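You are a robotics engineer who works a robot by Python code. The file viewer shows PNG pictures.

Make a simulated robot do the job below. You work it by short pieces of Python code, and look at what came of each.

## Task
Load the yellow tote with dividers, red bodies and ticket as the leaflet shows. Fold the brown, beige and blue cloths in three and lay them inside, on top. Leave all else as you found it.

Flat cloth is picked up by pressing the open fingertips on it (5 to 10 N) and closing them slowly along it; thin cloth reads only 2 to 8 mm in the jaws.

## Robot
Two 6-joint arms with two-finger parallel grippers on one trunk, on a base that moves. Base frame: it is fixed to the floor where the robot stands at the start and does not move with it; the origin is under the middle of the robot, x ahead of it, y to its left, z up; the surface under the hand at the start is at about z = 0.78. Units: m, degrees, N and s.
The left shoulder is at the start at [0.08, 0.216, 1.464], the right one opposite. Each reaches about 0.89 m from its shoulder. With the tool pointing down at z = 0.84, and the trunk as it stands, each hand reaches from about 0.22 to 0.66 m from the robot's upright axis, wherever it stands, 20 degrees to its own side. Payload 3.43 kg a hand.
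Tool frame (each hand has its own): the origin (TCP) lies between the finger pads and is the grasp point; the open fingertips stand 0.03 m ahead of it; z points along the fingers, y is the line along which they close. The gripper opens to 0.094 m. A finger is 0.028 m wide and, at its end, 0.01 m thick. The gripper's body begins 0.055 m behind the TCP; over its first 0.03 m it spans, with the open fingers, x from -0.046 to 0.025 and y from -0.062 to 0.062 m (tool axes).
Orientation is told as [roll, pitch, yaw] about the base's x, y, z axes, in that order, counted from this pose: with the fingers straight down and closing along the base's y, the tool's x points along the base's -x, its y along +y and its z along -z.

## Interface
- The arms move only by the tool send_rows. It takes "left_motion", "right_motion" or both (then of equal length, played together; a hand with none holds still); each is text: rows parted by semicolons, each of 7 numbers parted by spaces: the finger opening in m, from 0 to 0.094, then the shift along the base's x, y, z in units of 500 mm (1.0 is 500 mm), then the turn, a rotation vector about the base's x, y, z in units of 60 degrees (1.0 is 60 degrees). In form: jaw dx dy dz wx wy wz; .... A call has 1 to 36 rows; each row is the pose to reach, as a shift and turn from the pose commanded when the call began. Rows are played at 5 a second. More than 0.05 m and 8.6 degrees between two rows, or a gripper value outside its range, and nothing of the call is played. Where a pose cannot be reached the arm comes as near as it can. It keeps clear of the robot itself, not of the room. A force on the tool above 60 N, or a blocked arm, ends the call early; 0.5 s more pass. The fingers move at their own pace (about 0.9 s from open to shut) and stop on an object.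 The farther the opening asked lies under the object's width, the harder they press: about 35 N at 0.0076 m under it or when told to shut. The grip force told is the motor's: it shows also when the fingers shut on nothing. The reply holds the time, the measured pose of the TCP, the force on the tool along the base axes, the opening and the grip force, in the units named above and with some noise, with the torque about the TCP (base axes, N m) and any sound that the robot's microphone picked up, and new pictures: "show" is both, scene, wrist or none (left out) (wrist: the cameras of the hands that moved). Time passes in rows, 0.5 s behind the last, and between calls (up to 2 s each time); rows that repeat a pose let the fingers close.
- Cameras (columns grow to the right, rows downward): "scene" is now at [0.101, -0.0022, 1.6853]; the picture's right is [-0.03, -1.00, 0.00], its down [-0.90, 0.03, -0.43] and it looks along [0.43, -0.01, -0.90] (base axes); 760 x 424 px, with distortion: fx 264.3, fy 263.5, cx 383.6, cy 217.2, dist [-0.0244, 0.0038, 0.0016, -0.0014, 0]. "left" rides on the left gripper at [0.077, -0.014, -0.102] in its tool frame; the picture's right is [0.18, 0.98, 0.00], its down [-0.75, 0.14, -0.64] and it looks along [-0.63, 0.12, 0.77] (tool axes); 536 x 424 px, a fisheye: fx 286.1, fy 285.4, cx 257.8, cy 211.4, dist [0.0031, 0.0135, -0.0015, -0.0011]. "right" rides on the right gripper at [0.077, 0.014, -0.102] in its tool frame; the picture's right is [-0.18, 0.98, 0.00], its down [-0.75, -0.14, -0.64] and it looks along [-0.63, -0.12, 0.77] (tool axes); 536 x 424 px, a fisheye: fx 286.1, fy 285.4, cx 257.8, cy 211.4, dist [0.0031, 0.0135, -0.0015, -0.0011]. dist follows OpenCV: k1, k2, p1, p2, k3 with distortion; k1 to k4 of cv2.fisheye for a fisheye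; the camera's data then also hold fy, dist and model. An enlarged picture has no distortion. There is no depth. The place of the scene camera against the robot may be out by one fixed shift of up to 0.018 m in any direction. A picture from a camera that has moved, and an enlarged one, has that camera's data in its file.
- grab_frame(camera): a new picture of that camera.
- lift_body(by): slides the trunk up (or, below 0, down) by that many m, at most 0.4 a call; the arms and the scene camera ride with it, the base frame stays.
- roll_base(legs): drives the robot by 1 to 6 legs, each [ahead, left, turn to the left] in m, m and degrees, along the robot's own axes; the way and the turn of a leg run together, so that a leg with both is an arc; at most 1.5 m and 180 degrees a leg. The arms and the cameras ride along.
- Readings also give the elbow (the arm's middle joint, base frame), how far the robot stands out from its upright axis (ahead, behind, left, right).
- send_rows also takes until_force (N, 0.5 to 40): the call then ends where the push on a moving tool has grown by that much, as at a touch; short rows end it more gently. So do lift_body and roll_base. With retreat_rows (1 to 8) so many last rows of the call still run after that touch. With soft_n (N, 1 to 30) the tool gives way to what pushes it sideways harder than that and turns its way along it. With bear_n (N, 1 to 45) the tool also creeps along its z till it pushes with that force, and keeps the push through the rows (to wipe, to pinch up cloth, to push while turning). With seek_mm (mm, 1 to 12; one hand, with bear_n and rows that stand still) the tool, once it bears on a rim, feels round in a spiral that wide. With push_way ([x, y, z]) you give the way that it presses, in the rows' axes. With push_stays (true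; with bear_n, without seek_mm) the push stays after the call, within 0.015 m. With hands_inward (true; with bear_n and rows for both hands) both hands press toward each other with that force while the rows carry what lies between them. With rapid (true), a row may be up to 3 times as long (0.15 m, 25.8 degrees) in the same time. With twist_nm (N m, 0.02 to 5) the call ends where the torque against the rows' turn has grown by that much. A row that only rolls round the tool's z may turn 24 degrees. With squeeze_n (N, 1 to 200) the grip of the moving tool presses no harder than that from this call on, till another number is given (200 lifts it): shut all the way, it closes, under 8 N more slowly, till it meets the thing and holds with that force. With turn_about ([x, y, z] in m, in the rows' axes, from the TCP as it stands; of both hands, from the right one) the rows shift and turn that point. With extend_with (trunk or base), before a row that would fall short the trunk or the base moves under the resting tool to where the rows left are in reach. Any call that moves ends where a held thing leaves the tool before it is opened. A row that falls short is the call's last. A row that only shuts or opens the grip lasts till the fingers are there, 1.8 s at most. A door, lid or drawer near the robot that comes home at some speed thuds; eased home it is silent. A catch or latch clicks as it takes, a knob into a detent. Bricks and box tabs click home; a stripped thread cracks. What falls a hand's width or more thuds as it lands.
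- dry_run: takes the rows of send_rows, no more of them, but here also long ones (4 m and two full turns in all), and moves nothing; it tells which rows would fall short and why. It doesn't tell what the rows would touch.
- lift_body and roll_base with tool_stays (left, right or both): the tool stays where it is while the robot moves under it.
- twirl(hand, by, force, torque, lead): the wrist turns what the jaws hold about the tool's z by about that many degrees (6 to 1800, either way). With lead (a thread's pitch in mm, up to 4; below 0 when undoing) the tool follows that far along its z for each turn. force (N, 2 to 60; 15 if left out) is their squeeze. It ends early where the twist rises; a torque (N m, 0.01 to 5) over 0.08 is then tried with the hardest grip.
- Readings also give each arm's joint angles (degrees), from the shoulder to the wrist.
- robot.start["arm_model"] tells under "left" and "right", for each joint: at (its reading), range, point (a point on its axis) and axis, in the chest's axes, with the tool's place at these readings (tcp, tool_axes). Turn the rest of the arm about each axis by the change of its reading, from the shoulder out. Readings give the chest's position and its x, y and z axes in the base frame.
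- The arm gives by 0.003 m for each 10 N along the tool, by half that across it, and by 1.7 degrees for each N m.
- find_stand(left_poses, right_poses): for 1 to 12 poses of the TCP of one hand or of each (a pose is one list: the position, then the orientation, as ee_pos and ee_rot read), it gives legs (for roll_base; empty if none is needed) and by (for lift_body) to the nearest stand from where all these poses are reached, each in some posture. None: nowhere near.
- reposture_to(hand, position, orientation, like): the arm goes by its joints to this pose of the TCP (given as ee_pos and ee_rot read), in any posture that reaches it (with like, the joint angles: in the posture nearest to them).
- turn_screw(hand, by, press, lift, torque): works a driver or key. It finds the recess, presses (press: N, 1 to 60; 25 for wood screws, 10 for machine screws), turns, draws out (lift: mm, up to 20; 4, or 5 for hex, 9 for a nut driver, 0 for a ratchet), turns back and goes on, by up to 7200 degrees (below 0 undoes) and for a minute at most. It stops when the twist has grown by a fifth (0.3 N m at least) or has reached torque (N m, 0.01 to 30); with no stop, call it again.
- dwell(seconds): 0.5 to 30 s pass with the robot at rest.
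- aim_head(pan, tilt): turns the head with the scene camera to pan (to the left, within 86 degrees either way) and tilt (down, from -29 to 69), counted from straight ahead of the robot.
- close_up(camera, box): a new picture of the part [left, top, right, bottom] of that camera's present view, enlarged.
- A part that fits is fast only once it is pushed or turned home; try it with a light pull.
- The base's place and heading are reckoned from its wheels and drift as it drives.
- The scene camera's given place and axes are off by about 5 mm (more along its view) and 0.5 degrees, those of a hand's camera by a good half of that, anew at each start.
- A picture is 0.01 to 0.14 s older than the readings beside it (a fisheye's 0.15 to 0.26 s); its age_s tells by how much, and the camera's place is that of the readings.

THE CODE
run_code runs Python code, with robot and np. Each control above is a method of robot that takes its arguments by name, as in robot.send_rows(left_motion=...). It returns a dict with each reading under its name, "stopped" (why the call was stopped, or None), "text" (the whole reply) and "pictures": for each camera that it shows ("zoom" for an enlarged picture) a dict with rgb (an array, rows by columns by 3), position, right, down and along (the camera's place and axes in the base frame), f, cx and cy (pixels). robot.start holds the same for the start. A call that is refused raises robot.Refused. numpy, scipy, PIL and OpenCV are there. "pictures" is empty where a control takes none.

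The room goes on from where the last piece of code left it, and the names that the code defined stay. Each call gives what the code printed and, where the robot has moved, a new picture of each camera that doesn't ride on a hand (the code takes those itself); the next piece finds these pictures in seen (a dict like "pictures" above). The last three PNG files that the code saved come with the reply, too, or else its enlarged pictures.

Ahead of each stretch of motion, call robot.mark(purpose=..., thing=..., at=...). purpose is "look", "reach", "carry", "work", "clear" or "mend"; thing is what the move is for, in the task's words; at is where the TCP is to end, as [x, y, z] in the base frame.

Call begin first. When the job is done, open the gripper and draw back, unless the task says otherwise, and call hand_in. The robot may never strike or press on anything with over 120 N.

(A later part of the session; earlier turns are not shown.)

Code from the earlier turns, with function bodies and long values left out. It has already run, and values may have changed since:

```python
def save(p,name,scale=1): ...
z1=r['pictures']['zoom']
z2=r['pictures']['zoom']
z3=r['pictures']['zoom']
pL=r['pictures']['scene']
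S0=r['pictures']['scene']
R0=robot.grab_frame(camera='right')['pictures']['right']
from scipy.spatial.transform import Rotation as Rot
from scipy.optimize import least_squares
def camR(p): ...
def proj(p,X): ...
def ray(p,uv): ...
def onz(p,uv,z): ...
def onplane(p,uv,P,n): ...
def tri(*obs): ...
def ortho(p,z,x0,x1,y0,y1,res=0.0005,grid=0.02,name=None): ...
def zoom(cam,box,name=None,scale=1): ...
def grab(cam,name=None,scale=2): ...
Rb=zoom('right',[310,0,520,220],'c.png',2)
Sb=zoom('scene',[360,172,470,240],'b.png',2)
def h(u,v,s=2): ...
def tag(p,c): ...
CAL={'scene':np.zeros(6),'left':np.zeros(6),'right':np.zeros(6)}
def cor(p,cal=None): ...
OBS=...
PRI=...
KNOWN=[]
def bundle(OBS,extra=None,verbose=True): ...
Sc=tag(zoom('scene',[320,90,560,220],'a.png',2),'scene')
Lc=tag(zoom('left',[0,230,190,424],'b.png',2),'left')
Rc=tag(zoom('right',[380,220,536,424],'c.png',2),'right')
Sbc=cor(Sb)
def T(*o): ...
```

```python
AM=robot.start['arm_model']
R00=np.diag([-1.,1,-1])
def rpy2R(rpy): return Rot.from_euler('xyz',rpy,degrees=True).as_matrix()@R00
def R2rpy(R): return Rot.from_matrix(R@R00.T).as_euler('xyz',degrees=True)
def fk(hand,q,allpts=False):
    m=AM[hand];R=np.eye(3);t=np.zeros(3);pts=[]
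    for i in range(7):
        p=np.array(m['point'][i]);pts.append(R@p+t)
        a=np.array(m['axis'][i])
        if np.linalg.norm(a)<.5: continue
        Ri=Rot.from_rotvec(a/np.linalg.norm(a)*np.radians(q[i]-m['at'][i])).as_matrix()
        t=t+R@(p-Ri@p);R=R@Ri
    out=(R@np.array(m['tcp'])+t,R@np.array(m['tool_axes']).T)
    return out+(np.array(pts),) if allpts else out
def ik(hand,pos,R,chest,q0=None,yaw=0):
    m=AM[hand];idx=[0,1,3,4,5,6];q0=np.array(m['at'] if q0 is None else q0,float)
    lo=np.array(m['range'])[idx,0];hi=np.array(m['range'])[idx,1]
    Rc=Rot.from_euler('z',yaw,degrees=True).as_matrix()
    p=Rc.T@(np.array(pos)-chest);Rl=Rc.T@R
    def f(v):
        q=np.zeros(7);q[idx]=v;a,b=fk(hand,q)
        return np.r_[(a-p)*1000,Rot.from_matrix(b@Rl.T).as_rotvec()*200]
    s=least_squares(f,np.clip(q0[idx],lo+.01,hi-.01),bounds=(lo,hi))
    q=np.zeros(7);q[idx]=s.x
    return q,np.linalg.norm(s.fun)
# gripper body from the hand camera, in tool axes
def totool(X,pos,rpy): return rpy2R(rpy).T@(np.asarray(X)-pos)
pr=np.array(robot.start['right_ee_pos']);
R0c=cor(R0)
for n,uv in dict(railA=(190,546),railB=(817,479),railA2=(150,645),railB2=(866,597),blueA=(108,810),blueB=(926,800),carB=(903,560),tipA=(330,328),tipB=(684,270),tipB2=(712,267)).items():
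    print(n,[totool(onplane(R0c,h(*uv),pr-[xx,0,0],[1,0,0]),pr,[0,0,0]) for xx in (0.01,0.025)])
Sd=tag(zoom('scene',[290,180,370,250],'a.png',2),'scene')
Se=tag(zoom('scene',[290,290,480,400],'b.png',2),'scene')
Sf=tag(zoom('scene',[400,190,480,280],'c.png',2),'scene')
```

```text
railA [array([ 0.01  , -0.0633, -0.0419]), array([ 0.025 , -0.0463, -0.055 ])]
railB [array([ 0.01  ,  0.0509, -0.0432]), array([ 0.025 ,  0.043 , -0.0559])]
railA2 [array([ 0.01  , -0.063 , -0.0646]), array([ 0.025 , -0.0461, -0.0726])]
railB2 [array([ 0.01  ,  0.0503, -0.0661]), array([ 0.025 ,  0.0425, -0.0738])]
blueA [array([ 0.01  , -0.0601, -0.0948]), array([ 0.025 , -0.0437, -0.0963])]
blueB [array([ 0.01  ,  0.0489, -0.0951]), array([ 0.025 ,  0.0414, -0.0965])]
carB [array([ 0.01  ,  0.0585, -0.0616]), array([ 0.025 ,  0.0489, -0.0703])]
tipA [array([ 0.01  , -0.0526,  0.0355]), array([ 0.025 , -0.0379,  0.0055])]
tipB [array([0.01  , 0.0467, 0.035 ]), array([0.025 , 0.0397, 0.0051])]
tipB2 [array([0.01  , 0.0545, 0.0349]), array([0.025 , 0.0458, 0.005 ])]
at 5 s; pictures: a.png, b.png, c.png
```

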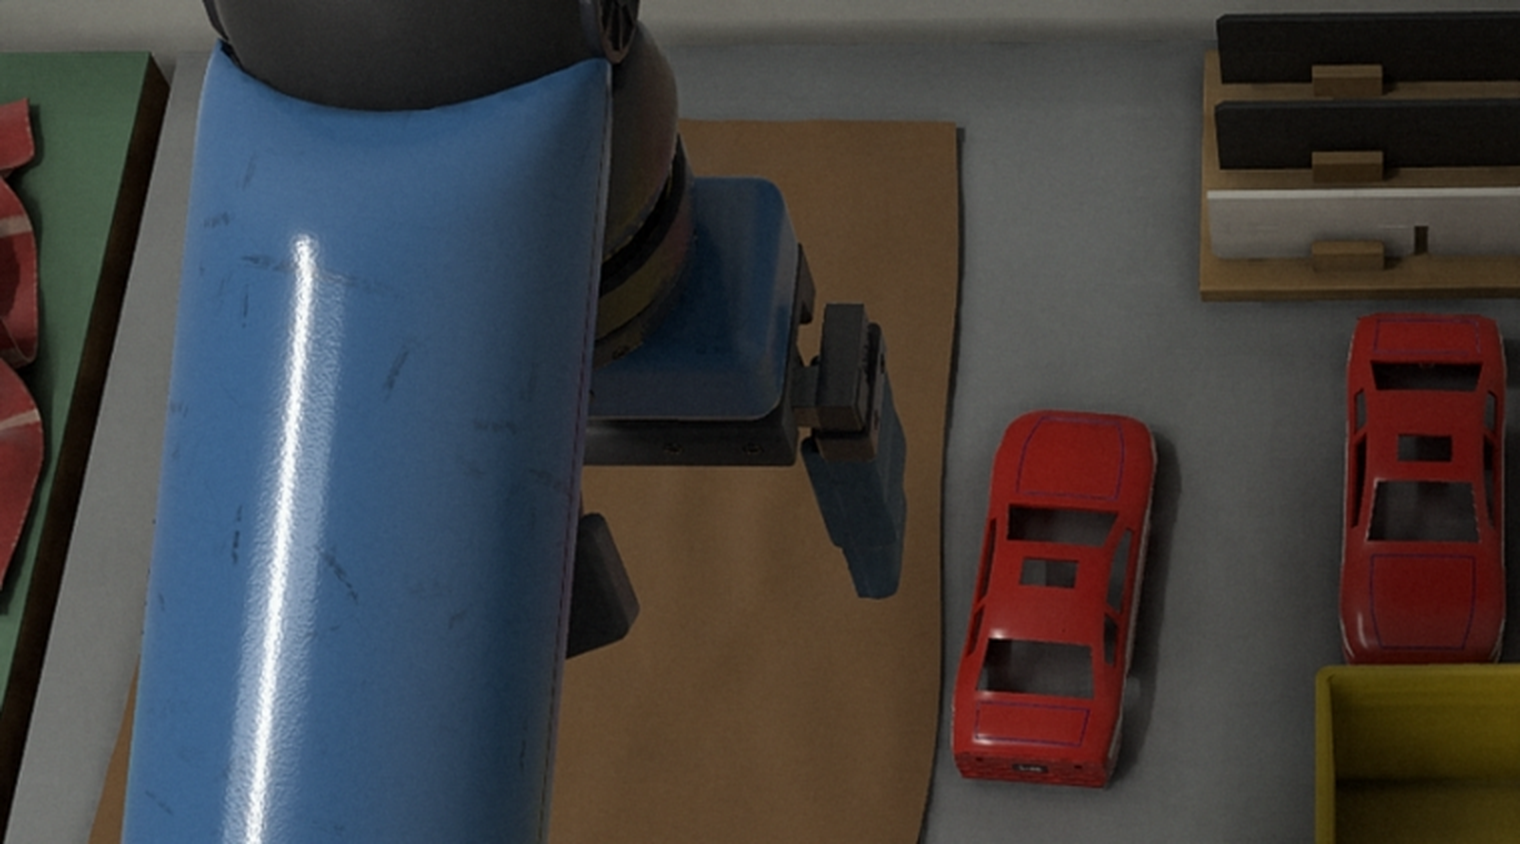

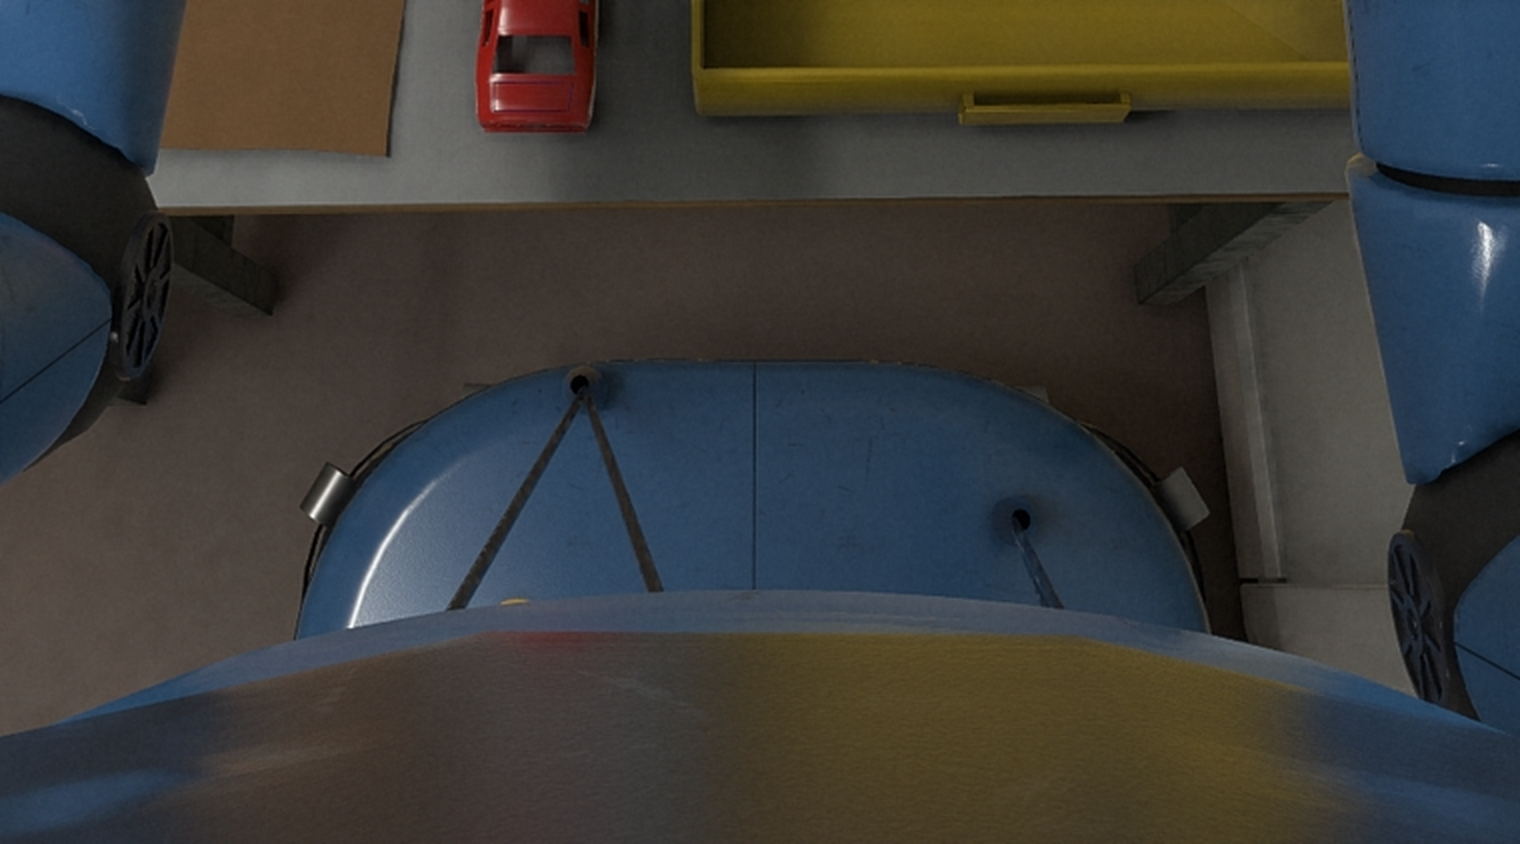

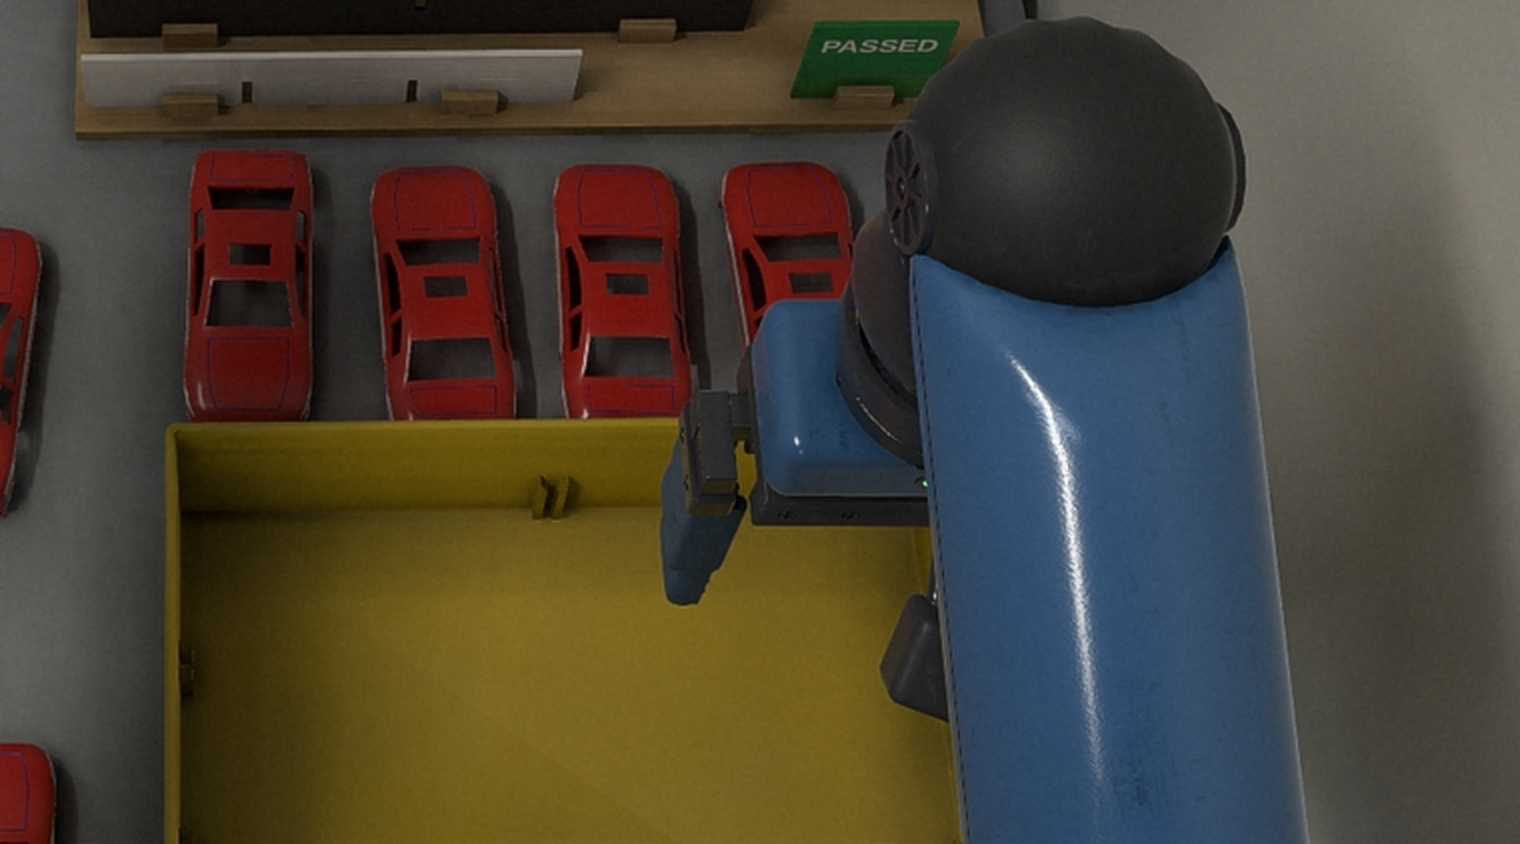

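```python
Sec=cor(Se);Rbc=cor(Rb)
def line3(pa,a1,a2,pb,b1,b2):
    n=np.cross(ray(pb,b1),ray(pb,b2))
    return [onplane(pa,a,pb['position'],n) for a in (a1,a2)]
for s in [(450,608),(660,592)]:
  for b in [((340,272),(467,0)),((375,260),(543,0))]:
    print(line3(Sec,h(580,388),h(*s),Rbc,h(*b[0]),h(*b[1])))
print('legs',[onz(Sec,h(*uv),0) for uv in [(1138,304),(1175,303),(272,315),(145,403),(1240,580)]])
print('table edge',[onz(Sec,h(*uv),0.77) for uv in [(160,208),(1345,193)]])
for z in (0.2,0.3,0.4): print('base',z,[onz(Sec,h(*uv),z) for uv in [(755,360),(1040,395),(1210,510),(302,508),(1210,630)]])
print('chest',[onz(Sec,h(755,590),z) for z in (1.5,1.4,1.3,1.2)])
ortho(cor(S0),0.772,0.2,0.85,-0.4,1.45,res=0.0012,grid=0.05,name='a.png');
```

```text
[array([0.236 , 0.1205, 0.192 ]), array([0.1065, 0.1941, 0.2351])]
[array([ 0.2601,  0.1434, -0.1007]), array([0.1089, 0.1208, 0.7935])]
[array([0.236 , 0.1205, 0.192 ]), array([0.1141, 0.0377, 0.8344])]
[array([ 0.2601,  0.1434, -0.1007]), array([0.1135, 0.0199, 1.2803])]
legs [array([ 0.3111, -0.3005,  0.    ]), array([ 0.3117, -0.3296,  0.    ]), array([0.3041, 0.3791, 0.    ]), array([0.2419, 0.4694, 0.    ]), array([ 0.1225, -0.3569,  0.    ])]
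table edge [array([0.2599, 0.2616, 0.77  ]), array([ 0.2653, -0.2565,  0.77  ])]
base 0.2 [array([0.2525, 0.0009, 0.2   ]), array([ 0.2306, -0.1922,  0.2   ]), array([ 0.1616, -0.2993,  0.2   ]), array([0.1636, 0.3008, 0.2   ]), array([ 0.0934, -0.2913,  0.2   ])]
base 0.3 [array([0.2431, 0.0011, 0.3   ]), array([ 0.2226, -0.179 ,  0.3   ]), array([ 0.1583, -0.2789,  0.3   ]), array([0.1602, 0.2808, 0.3   ]), array([ 0.0947, -0.2714,  0.3   ])]
base 0.4 [array([0.2337, 0.0013, 0.4   ]), array([ 0.2147, -0.1658,  0.4   ]), array([ 0.155 , -0.2585,  0.4   ]), array([0.1568, 0.2608, 0.4   ]), array([ 0.096 , -0.2515,  0.4   ])]
chest [array([0.1133, 0.0035, 1.5   ]), array([0.1135, 0.0033, 1.4   ]), array([0.1137, 0.0032, 1.3   ]), array([0.1139, 0.003 , 1.2   ])]
at 5 s; pictures: a.png
```

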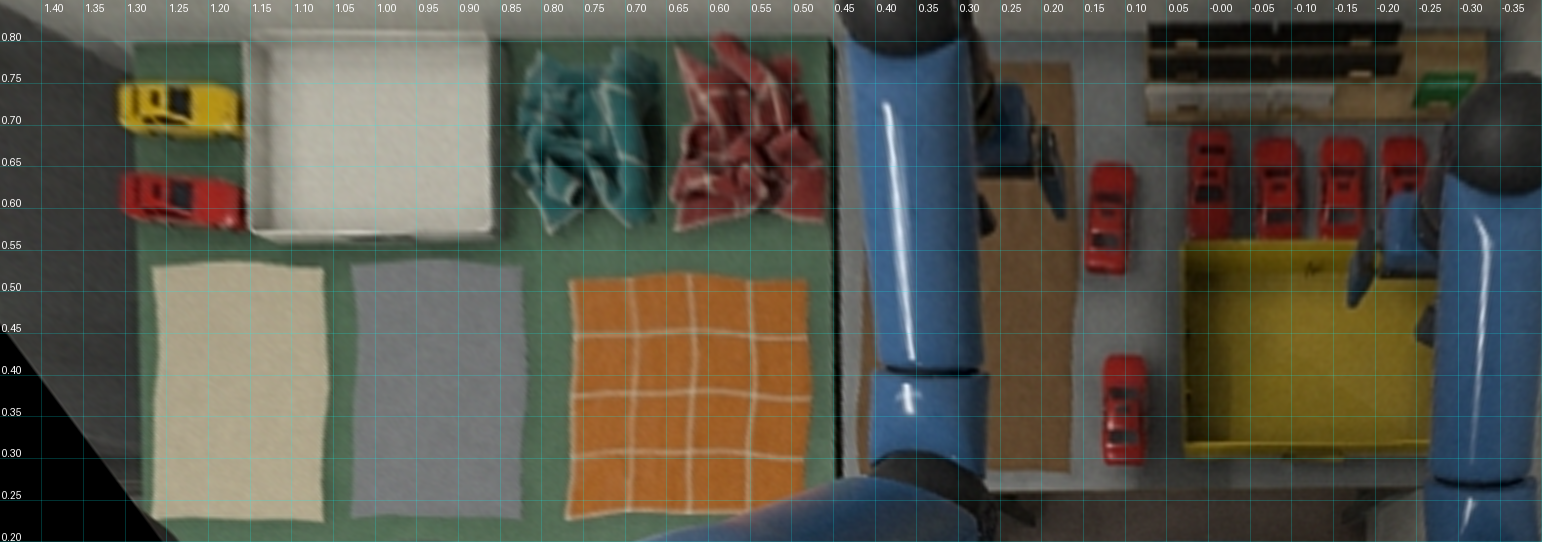

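```python
def Rx(a): return Rot.from_euler('x',a,degrees=True).as_matrix()
def Ry(a): return Rot.from_euler('y',a,degrees=True).as_matrix()
def Rz(a): return Rot.from_euler('z',a,degrees=True).as_matrix()
def Rdiv(phi=20,th=0,yaw=0): return Rz(yaw)@Ry(-th)@Rx(phi)@Rz(90)@R00
print(Rdiv(20,8))
def tcp_for(top,R,ahead=0.015): return np.array(top)-R[:,2]*ahead
poses={'b2':(tcp_for([0.789,-0.118,0.8135],Rdiv(20,8)),Rdiv(20,8)),
'b1':(tcp_for([0.752,-0.118,0.8135],Rdiv()),Rdiv()),
'w':(tcp_for([0.715,-0.07,0.8135],Rdiv()),Rdiv()),
'insN':(tcp_for([0.372,-0.16,0.81],Rdiv()),Rdiv()),
'hovN':(tcp_for([0.372,-0.16,0.905],Rdiv()),Rdiv()),
'hovF':(tcp_for([0.445,-0.16,0.905],Rdiv()),Rdiv()),
'carNhov':(np.array([0.337,-0.19,0.92]),Rz(-90)@R00),
'carNhov0':(np.array([0.337,-0.19,0.92]),R00),
'tick':(np.array([0.29,-0.12,0.92]),Rz(90)@R00)}
for d,by in [(0,-0.3),(0.06,-0.17),(0.08,-0.14),(0.09,-0.12),(0.1,-0.1)]:
    ch=np.array([d,0,1.464+by]);print(d,by)
    for k,(p,R) in poses.items():
        q,e=ik('right',p,R,ch);print('  ',k,q.round(0),round(e,1))
print(robot.start['pictures']['scene'].keys())
```

```text
[[ 0.0476 -0.9903  0.1308]
 [-0.9397  0.      0.342 ]
 [-0.3387 -0.1392 -0.9305]]
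0 -0.3
   b2 [ -2.  72.   0.  12.  20. -75. -93.] 9.0
   b1 [ -2.  72.   0.  12.  20. -84. -90.] 2.8
   w [ -6.  56.   0.  46.  20. -99. -80.] 0.0
   insN [   4.   -9.    0.  140.   26. -115.  -77.] 57.5
   hovN [   6.   -6.    0.  147.   34. -115.  -70.] 105.6
   hovF [   6.    6.    0.  136.   34. -115.  -69.] 100.0
   carNhov [  -6.   -9.    0.  147.   -0. -115.   96.] 132.5
   carNhov0 [  -6.   -9.    0.  147.    0. -115.    6.] 132.5
   tick [ -24.  -12.    0.  147.    0. -115.  -66.] 141.6
0.06 -0.17
   b2 [ -2.  54.   0.  26.  21. -72. -94.] 0.0
   b1 [ -2.  50.   0.  35.  20. -84. -90.] 0.0
   w [ -7.  40.   0.  53.  20. -91. -82.] 0.0
   insN [   5.  -18.    0.  129.   21. -111.  -87.] 0.0
   hovN [   4.  -19.    0.  144.   23. -115.  -80.] 36.6
   hovF [   4.   -7.    0.  133.   24. -115.  -79.] 40.2
   carNhov [  -7.  -24.    0.  147.    0. -115.   97.] 43.3
   carNhov0 [  -7.  -24.    0.  147.    0. -115.    7.] 43.3
   tick [ -32.  -26.    0.  147.    0. -115.  -58.] 45.9
0.08 -0.14
   b2 [ -2.  48.   0.  32.  21. -72. -94.] 0.0
   b1 [ -2.  45.   0.  39.  20. -83. -90.] 0.0
   w [ -7.  36.   0.  55.  20. -88. -83.] 0.0
   insN [   5.  -22.    0.  127.   21. -105.  -90.] 0.0
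   hovN [   4.  -22.    0.  142.   23. -115.  -83.] 19.8
   hovF [   4.  -10.    0.  132.   23. -115.  -81.] 24.9
   carNhov [  -8.  -27.    0.  147.    0. -115.   98.] 21.6
   carNhov0 [  -8.  -27.    0.  147.    0. -115.    8.] 21.6
   tick [ -36.  -29.    0.  147.    0. -115.  -54.] 22.0
0.09 -0.12
   b2 [ -2.  47.   0.  31.  21. -70. -95.] 0.0
   b1 [ -2.  43.   0.  38.  20. -81. -91.] 0.0
   w [ -7.  34.   0.  55.  20. -86. -84.] 0.0
   insN [   6.  -24.    0.  124.   20. -101.  -92.] 0.0
   hovN [   5.  -23.    0.  140.   22. -115.  -85.] 8.9
   hovF [   4.  -11.    0.  130.   23. -115.  -83.] 14.6
   carNhov [  -9.  -28.    0.  146.    0. -115.   99.] 9.2
   carNhov0 [  -9.  -28.    0.  146.    0. -115.    9.] 9.2
   tick [ -38.  -31.    0.  147.    0. -115.  -51.] 6.0
0.1 -0.1
   b2 [ -2.  45.   0.  30.  21. -68. -96.] 0.0
   b1 [ -2.  42.   0.  37.  20. -79. -92.] 0.0
   w [ -7.  32.   0.  54.  20. -84. -84.] 0.0
   insN [  6. -26.   0. 122.  20. -97. -94.] 0.0
   hovN [   6.  -24.    0.  138.   22. -114.  -87.] 0.0
   hovF [   4.  -12.    0.  128.   22. -115.  -84.] 4.2
   carNhov [  -9.  -29.    0.  143.    0. -114.   99.] 0.0
   carNhov0 [  -9.  -29.    0.  143.    0. -114.    9.] 0.0
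   tick [ -41.  -32.    0.  145.    0. -112.  -49.] 0.0
dict_keys(['position', 'right', 'down', 'along', 'f', 'cx', 'cy', 'fy', 'dist', 'model', 'age_s', 'rgb'])
at 5 s; pictures: none, as the robot has not moved
```

```python
from scipy.spatial.transform import Slerp
ST={'last':None}; CMD={}
def upd(r,hands=('left','right')):
    ST['last']=r
    for hd in hands: CMD[hd]=[np.array(r[hd+'_ee_pos'],float),rpy2R(r[hd+'_ee_rot']),CMD[hd][2] if hd in CMD else 0.094]
def meas(hd): r=ST['last'];return np.array(r[hd+'_ee_pos'],float),rpy2R(r[hd+'_ee_rot'])
def rep(r,hands=('left','right')):
    print('t',r['clock'],'stopped:',r['stopped'],'| base',r['robot x, y, heading'],'chest z',r['chest position'][2])
    for hd in hands: print(' ',hd,r[hd+'_ee_pos'],r[hd+'_ee_rot'],'F',r[hd+'_force'],'T',r[hd+'_wrist_torque'],'w',r[hd+'_width'],r[hd+'_grasp_force'],'q',r[hd+'_joint angles'])
    known=('clock','left_','right_','trunk travel','robot x','stands out','chest','head pan')
    for l in r['text'].split('\n'):
        if l and not l.startswith(known): print('  >',l)
def dense(start,wps,blend=0.03):
    W=[start]
    for w in wps:
        w=list(w)+[None]*(3-len(w)); pr=W[-1]
        W.append([np.array(w[0],float) if w[0] is not None else pr[0],w[1] if w[1] is not None else pr[1],w[2] if w[2] is not None else pr[2]])
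    n=len(W)-1; Pp=np.array([w[0] for w in W]); J=np.array([w[2] for w in W])
    u=np.linspace(0,n,200*n+1); pos=np.array([np.interp(u,range(n+1),Pp[:,k]) for k in range(3)]).T
    for i in range(1,n):
        la=np.linalg.norm(Pp[i]-Pp[i-1]);lb=np.linalg.norm(Pp[i+1]-Pp[i])
        if min(la,lb)<1e-4: continue
        rr=min(blend,0.45*la,0.45*lb);a=rr/la;b=rr/lb
        if rr<=0: continue
        m=(u>=i-a)&(u<=i+b);t=np.where(u[m]<i,0.5*(u[m]-(i-a))/a,0.5+0.5*(u[m]-i)/b)[:,None]
        A=Pp[i]+(Pp[i-1]-Pp[i])*a;B=Pp[i]+(Pp[i+1]-Pp[i])*b
        pos[m]=(1-t)**2*A+2*t*(1-t)*Pp[i]+t**2*B
    rot=Slerp(range(n+1),Rot.from_matrix([w[1] for w in W]))(u)
    return u,pos,rot,np.interp(u,range(n+1),J)
def plan(hd,wps,v=0.04,w=7.5,blend=0.03,N=None,start=None,ease=True):
    u,pos,rot,jaw=dense(start or CMD[hd],wps,blend)
    vv=np.array(v,float)[np.minimum(u[:-1].astype(int),len(wps)-1)] if np.ndim(v) else v
    ds=np.maximum(np.linalg.norm(np.diff(pos,axis=0),axis=1)/vv,np.degrees((rot[1:]*rot[:-1].inv()).magnitude())/w)
    ds=np.maximum(ds,np.abs(np.diff(jaw))/0.025)+1e-9
    s=np.r_[0,np.cumsum(ds)];S=s[-1]
    n=N or max(1,int(np.ceil(S+(1.3 if ease and S>1.5 else 0))))
    wt=np.ones(n)
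    if ease and n>=4: wt[0]=0.55;wt[-1]=0.35;wt[-2]=0.8
    c=np.cumsum(wt)/wt.sum()*S;idx=np.minimum(np.searchsorted(s,c),len(s)-1);idx[-1]=len(s)-1
    return [[pos[i],rot[i].as_matrix(),float(jaw[i])] for i in idx]
def rowtxt(hd,rows):
    p0,R0_,_=CMD[hd]
    return '; '.join('%.4f '%np.clip(j,0,0.094)+' '.join('%.5f'%x for x in np.r_[(p-p0)/0.5,np.degrees(Rot.from_matrix(R@R0_.T).as_rotvec())/60]) for p,R,j in rows)
def play(left=None,right=None,quiet=False,**kw):
    d={k:list(v) for k,v in (('left',left),('right',right)) if v}
    n=max(len(v) for v in d.values())
    for k in d: d[k]+=[d[k][-1]]*(n-len(d[k]))
    for i in range(0,n,36):
        c={k:v[i:i+36] for k,v in d.items()}
        r=robot.send_rows(**{k+'_motion':rowtxt(k,v) for k,v in c.items()},**kw);ST['last']=r
        for k,v in c.items():
            CMD[k]=[np.array(v[-1][0]),v[-1][1],v[-1][2]]
            if r['stopped'] or 'bear_n' in kw or 'soft_n' in kw or np.linalg.norm(meas(k)[0]-CMD[k][0])>0.008:
                CMD[k][0],CMD[k][1]=meas(k)
        if r['stopped']: break
    if not quiet: rep(r,tuple(d))
    return r
def dry(hd,rows): return robot.dry_run(**{hd+'_motion':rowtxt(hd,rows[:36])})['text']
def go(hd,wps,v=0.04,w=7.5,blend=0.03,**kw): return play(**{hd:plan(hd,wps,v,w,blend)},**kw)
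def jaw(hd,j,n=1,**kw): return play(**{hd:[[CMD[hd][0],CMD[hd][1],j]]*n},**kw)
def mark(p,t,at): robot.mark(purpose=p,thing=t,at=[float(x) for x in at])
def Z(cam,box,name=None,scale=2): return tag(zoom(cam,box,name,scale),cam)
def G(cam,name=None,scale=2): return tag(grab(cam,name,scale),cam)
def Zat(cam,X,half=40,name=None,scale=2):
    p=G(cam);uv=proj(cor(p),X).mean(0);H,W=p['rgb'].shape[:2]
    hx,hy=(half*W/H,half)
    u=np.clip(uv[0],hx,W-hx);v=np.clip(uv[1],hy,H-hy)
    return Z(cam,[u-hx,v-hy,u+hx,v+hy],name,scale)
mark('reach','dividers',[0.52,-0.19,0.91])
r=robot.roll_base(legs=[[0.10,0,0]]);rep(r)
if not r['stopped']:
    r=robot.lift_body(by=-0.07);rep(r)
upd(r)
```

```text
t 6.9 stopped: None | base [0.1015, 0.0029, -0.0] chest z 1.4641
  left [0.5943, 0.1905, 1.002] [0.0, 0.1, 0.0] F [2.3, -1.6, 2.4] T [0.19, 0.24, -0.12] w 0.094 0.0 q [-3.6, 11.2, 0.0, 102.1, 0.0, -113.3, 3.6]
  right [0.5221, -0.1885, 0.9856] [0.0, 0.0, 0.0] F [-0.4, 0.6, -0.2] T [-0.12, -0.13, -0.11] w 0.094 0.0 q [-4.4, -0.5, 0.0, 113.4, 0.0, -112.9, 4.5]
t 8.3 stopped: None | base [0.1014, 0.0029, -0.0] chest z 1.3939
  left [0.5936, 0.1905, 0.9334] [0.0, 0.0, 0.0] F [1.6, -0.2, 0.1] T [0.14, 0.12, -0.09] w 0.094 0.0 q [-3.6, 11.3, 0.0, 102.2, 0.0, -113.5, 3.6]
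  right [0.5215, -0.1885, 0.9164] [0.0, -0.1, 0.0] F [-2.1, -0.9, -1.6] T [0.14, -0.36, -0.04] w 0.094 0.0 q [-4.4, -0.4, 0.0, 113.5, 0.0, -113.0, 4.5]
at 8 s; pictures: scene
```

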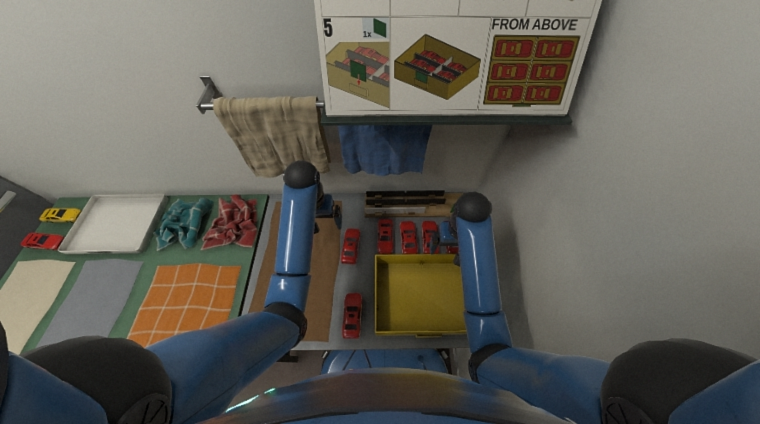

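```python
S1=G('scene');R1=G('right');L1=G('left')
S1a=Z('scene',[365,248,475,344],'a.png')
R1a=Z('right',[130,40,400,270],'b.png')
L1a=Z('left',[0,40,200,260],'c.png')
```

```text
at 8 s; pictures: a.png, b.png, c.png
```

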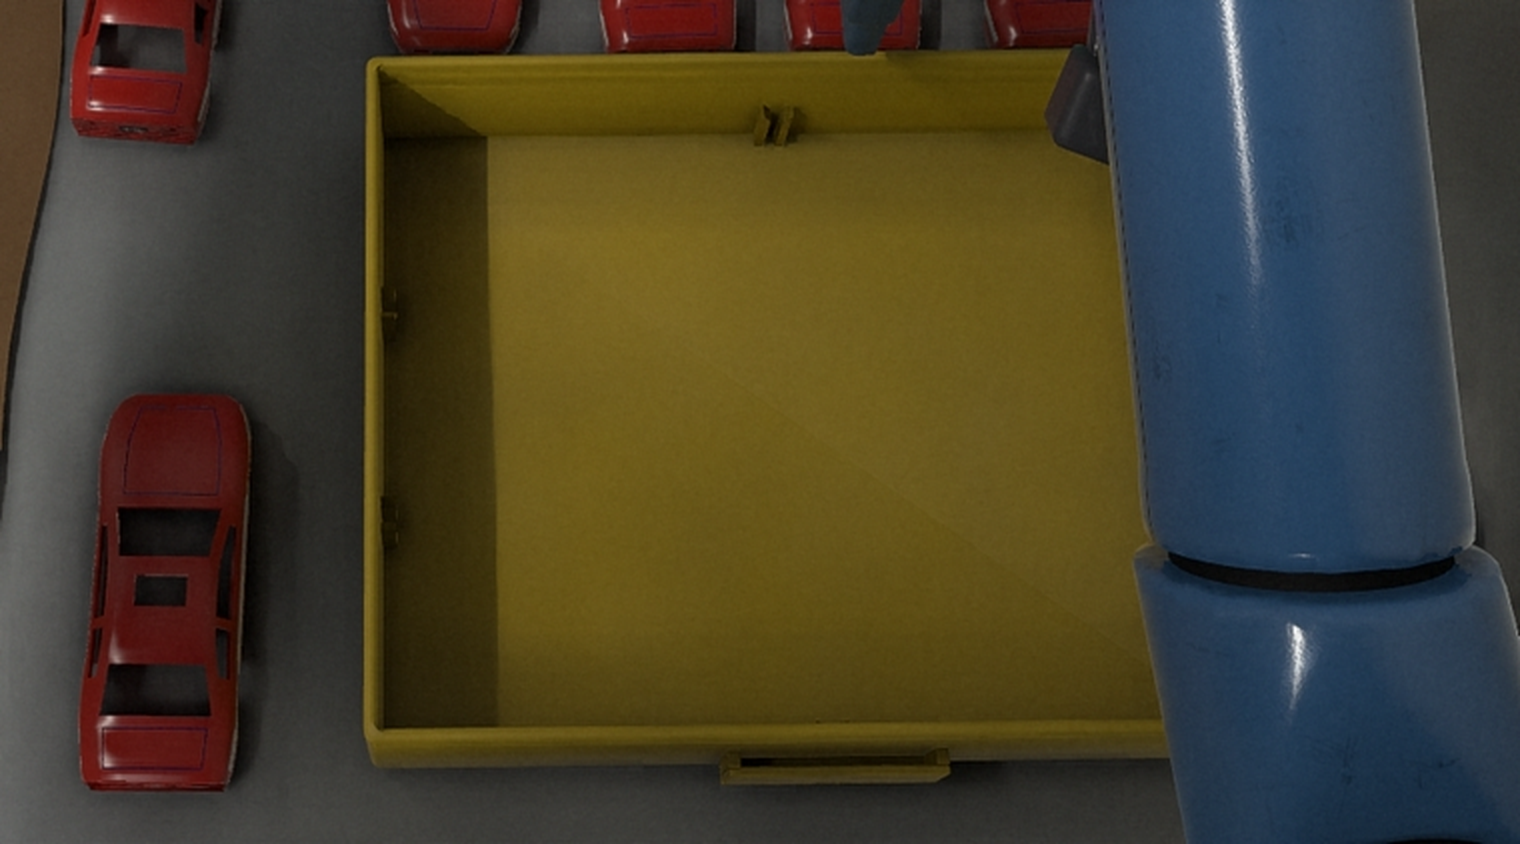

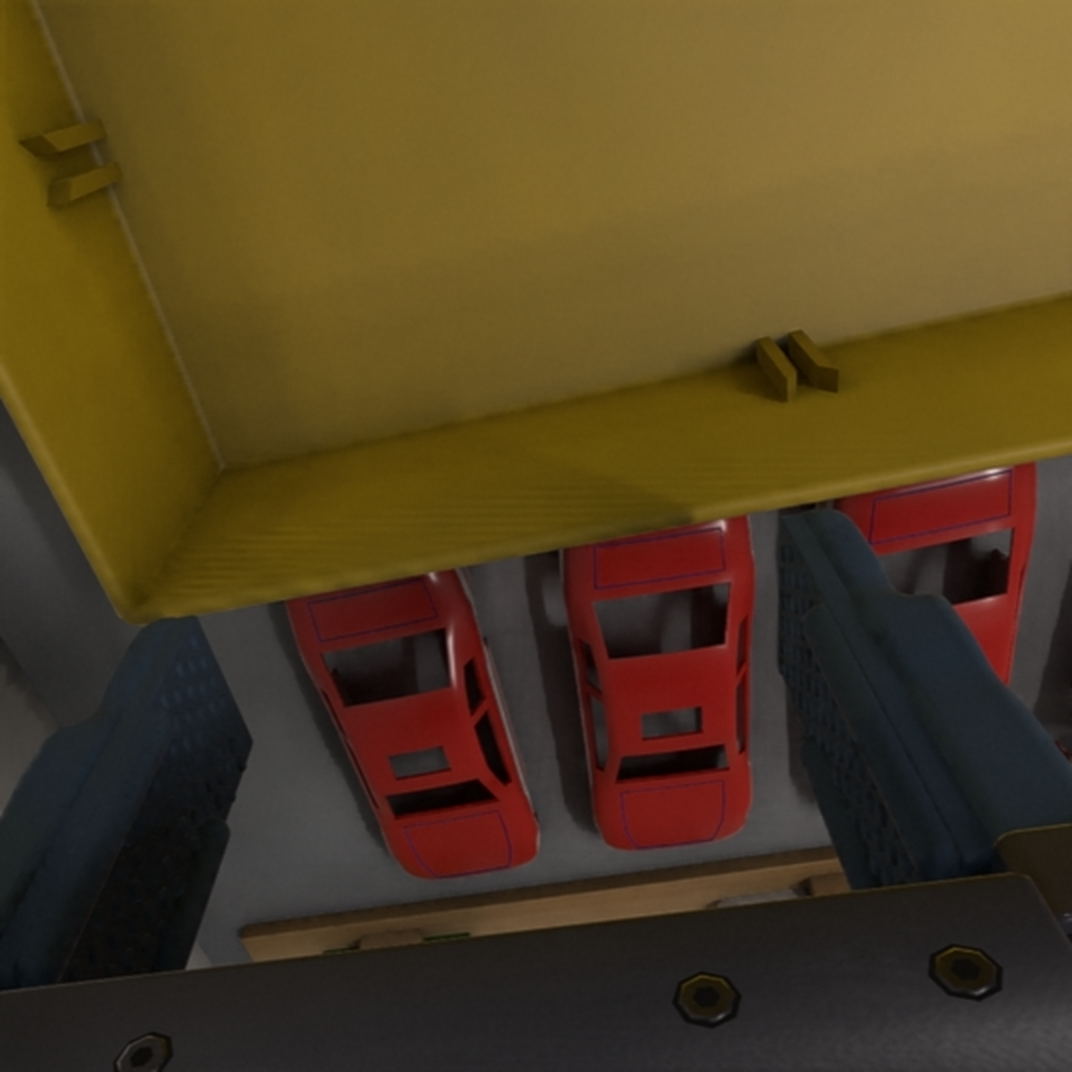

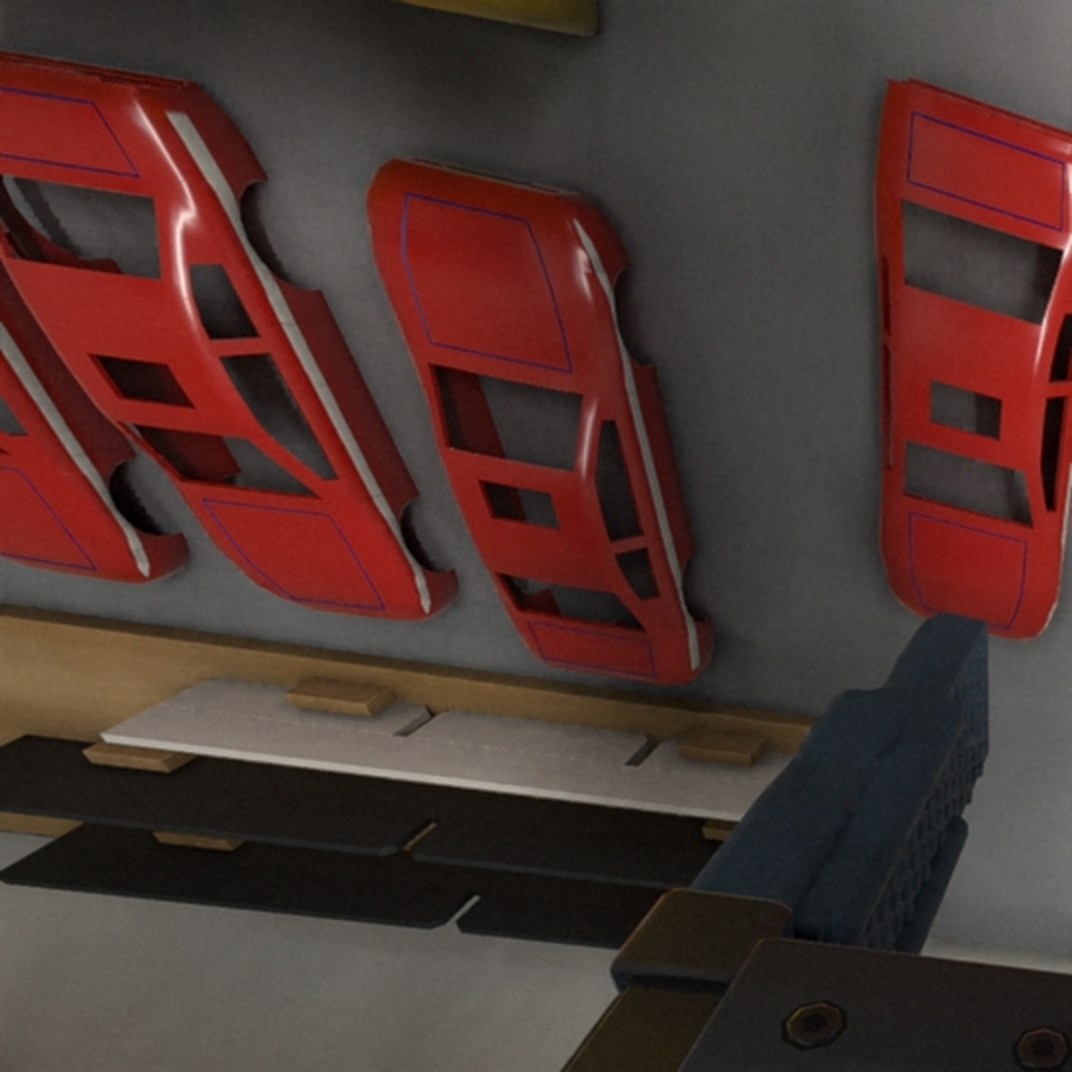

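```python
def boxpts(lo,hi,n=4): return np.array(np.meshgrid(*[np.linspace(a,b,n) for a,b in zip(lo,hi)])).reshape(3,-1).T
def handpts(hd,j):
    s=1 if hd=='right' else -1; D={}
    D['fing']=np.vstack([boxpts([-.014,k*j/2,0.008],[.014,k*(j/2+.010),0.03]) for k in(1,-1)]+[boxpts([-.014,k*j/2,-.055],[.014,k*(j/2+.018),0.008]) for k in(1,-1)])
    wv=max(.045,j/2+.015)
    D['body']=np.vstack([boxpts([-.046,-.045,-.10],[.025,.045,-.055],6),boxpts([-.02,-wv,-.075],[.015,wv,-.055])])
    a=np.linspace(0,2*np.pi,16,endpoint=False)
    D['wrist']=np.vstack([np.c_[r*np.cos(a),r*np.sin(a),np.full(16,z)] for z,r in[(-.11,.036),(-.13,.038),(-.15,.04),(-.17,.042),(-.19,.044),(-.205,.045),(-.23,.038),(-.25,.01)]])
    D['cam']=boxpts([.06,s*.014-.025,-.135],[.105,s*.014+.025,-.085])
    return D
OBST={'wall':([0.828,-1,0],[1,2,2]),'rwall':([-1,-1,0],[1,-0.368,2]),'towelB':([0.718,-0.113,0.986],[0.83,0.125,1.28]),'towelE':([0.715,0.16,0.985],[0.83,0.45,1.28]),'shelf':([0.6,-0.37,1.25],[0.83,0.12,1.7]),
'tN':([0.297,-0.272,0.77],[0.301,0.03,0.852]),'tF':([0.519,-0.272,0.77],[0.523,0.03,0.852]),'tL':([0.297,0.026,0.77],[0.523,0.03,0.852]),'tR':([0.297,-0.272,0.77],[0.523,-0.268,0.852]),
'ticket':([0.712,-0.304,0.77],[0.72,-0.24,0.837])}
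def sdbox(P,lo,hi):
    q=np.maximum(np.array(lo)-P,P-np.array(hi));return np.linalg.norm(np.maximum(q,0),axis=1)+np.minimum(q.max(1),0)
def clear(hd,rows,thr=0.02):
    best={}
    for i,(p,R,j) in enumerate(rows):
        for pn,pts in handpts(hd,j).items():
            W=pts@R.T+p
            for on,(lo,hi) in OBST.items():
                d=sdbox(W,lo,hi).min()
                if d<thr and d<best.get((pn,on),(9,))[0]: best[(pn,on)]=(round(float(d),4),i)
    return best
def ikrows(hd,rows,step=3):
    r=ST['last'];ch=np.array(r['chest position']);q=r[hd+'_joint angles'];out=[]
    for i in list(range(0,len(rows),step))+[len(rows)-1]:
        q,e=ik(hd,rows[i][0],rows[i][1],ch,q,r['robot x, y, heading'][2]);out.append(round(e,1))
    return out,q.round(0)
Rd=Rdiv(20,0,0.5)
gb1=tcp_for([0.7525,-0.118,0.8135],Rd,0.013)
hov=gb1-Rd[:,2]*0.04
rows=plan('right',[([0.60,-0.165,0.91],Slerp([0,1],Rot.from_matrix([R00,Rd]))(0.65).as_matrix(),0.04),([0.69,-0.145,0.885],Rd,0.026),(hov,Rd,0.026)])
print(len(rows),hov,clear('right',rows),ikrows('right',rows));print(dry('right',rows))
```

```text
16 [ 0.7527 -0.1361  0.8633] {('body', 'towelB'): (0.0178, 14)} ([np.float64(0.0), np.float64(0.0), np.float64(0.0), np.float64(0.0), np.float64(0.0), np.float64(0.0), np.float64(0.0)], array([ -1.,  41.,   0.,  40.,  20., -81., -93.]))
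every row is in reach
at 8 s; pictures: scene
```

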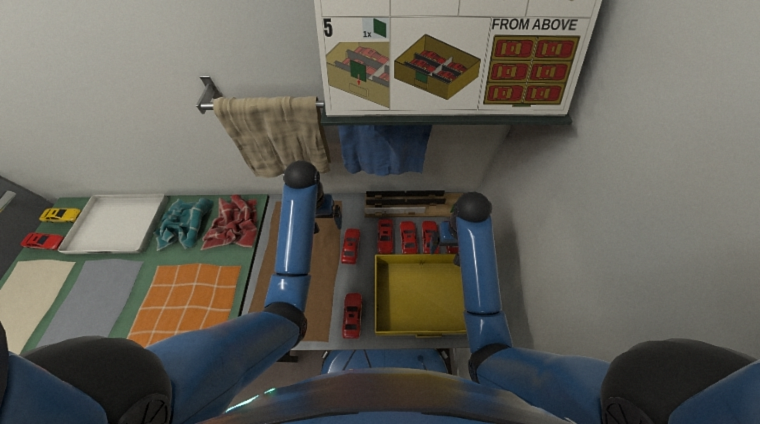

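```python
mark('reach','dividers',gb1)
r=play(right=rows)
R2=G('right','a.png');S2=G('scene')
R2a=Z('right',[200,60,400,300],'b.png')
S2a=Z('scene',[365,248,485,344],'c.png')
```

```text
t 11.9 stopped: None | base [0.1014, 0.0029, -0.0] chest z 1.3939
  right [0.7518, -0.1358, 0.8636] [0.0, -19.9, 90.8] F [-0.2, -1.3, -1.9] T [0.3, -0.06, -0.09] w 0.027 0.1 q [-0.9, 40.6, 0.0, 40.4, 20.1, -81.4, -92.9]
  > right joints allow a turn about the tool's z of: [260.0, -80.0]
at 12 s; pictures: scene, a.png, b.png, c.png
```

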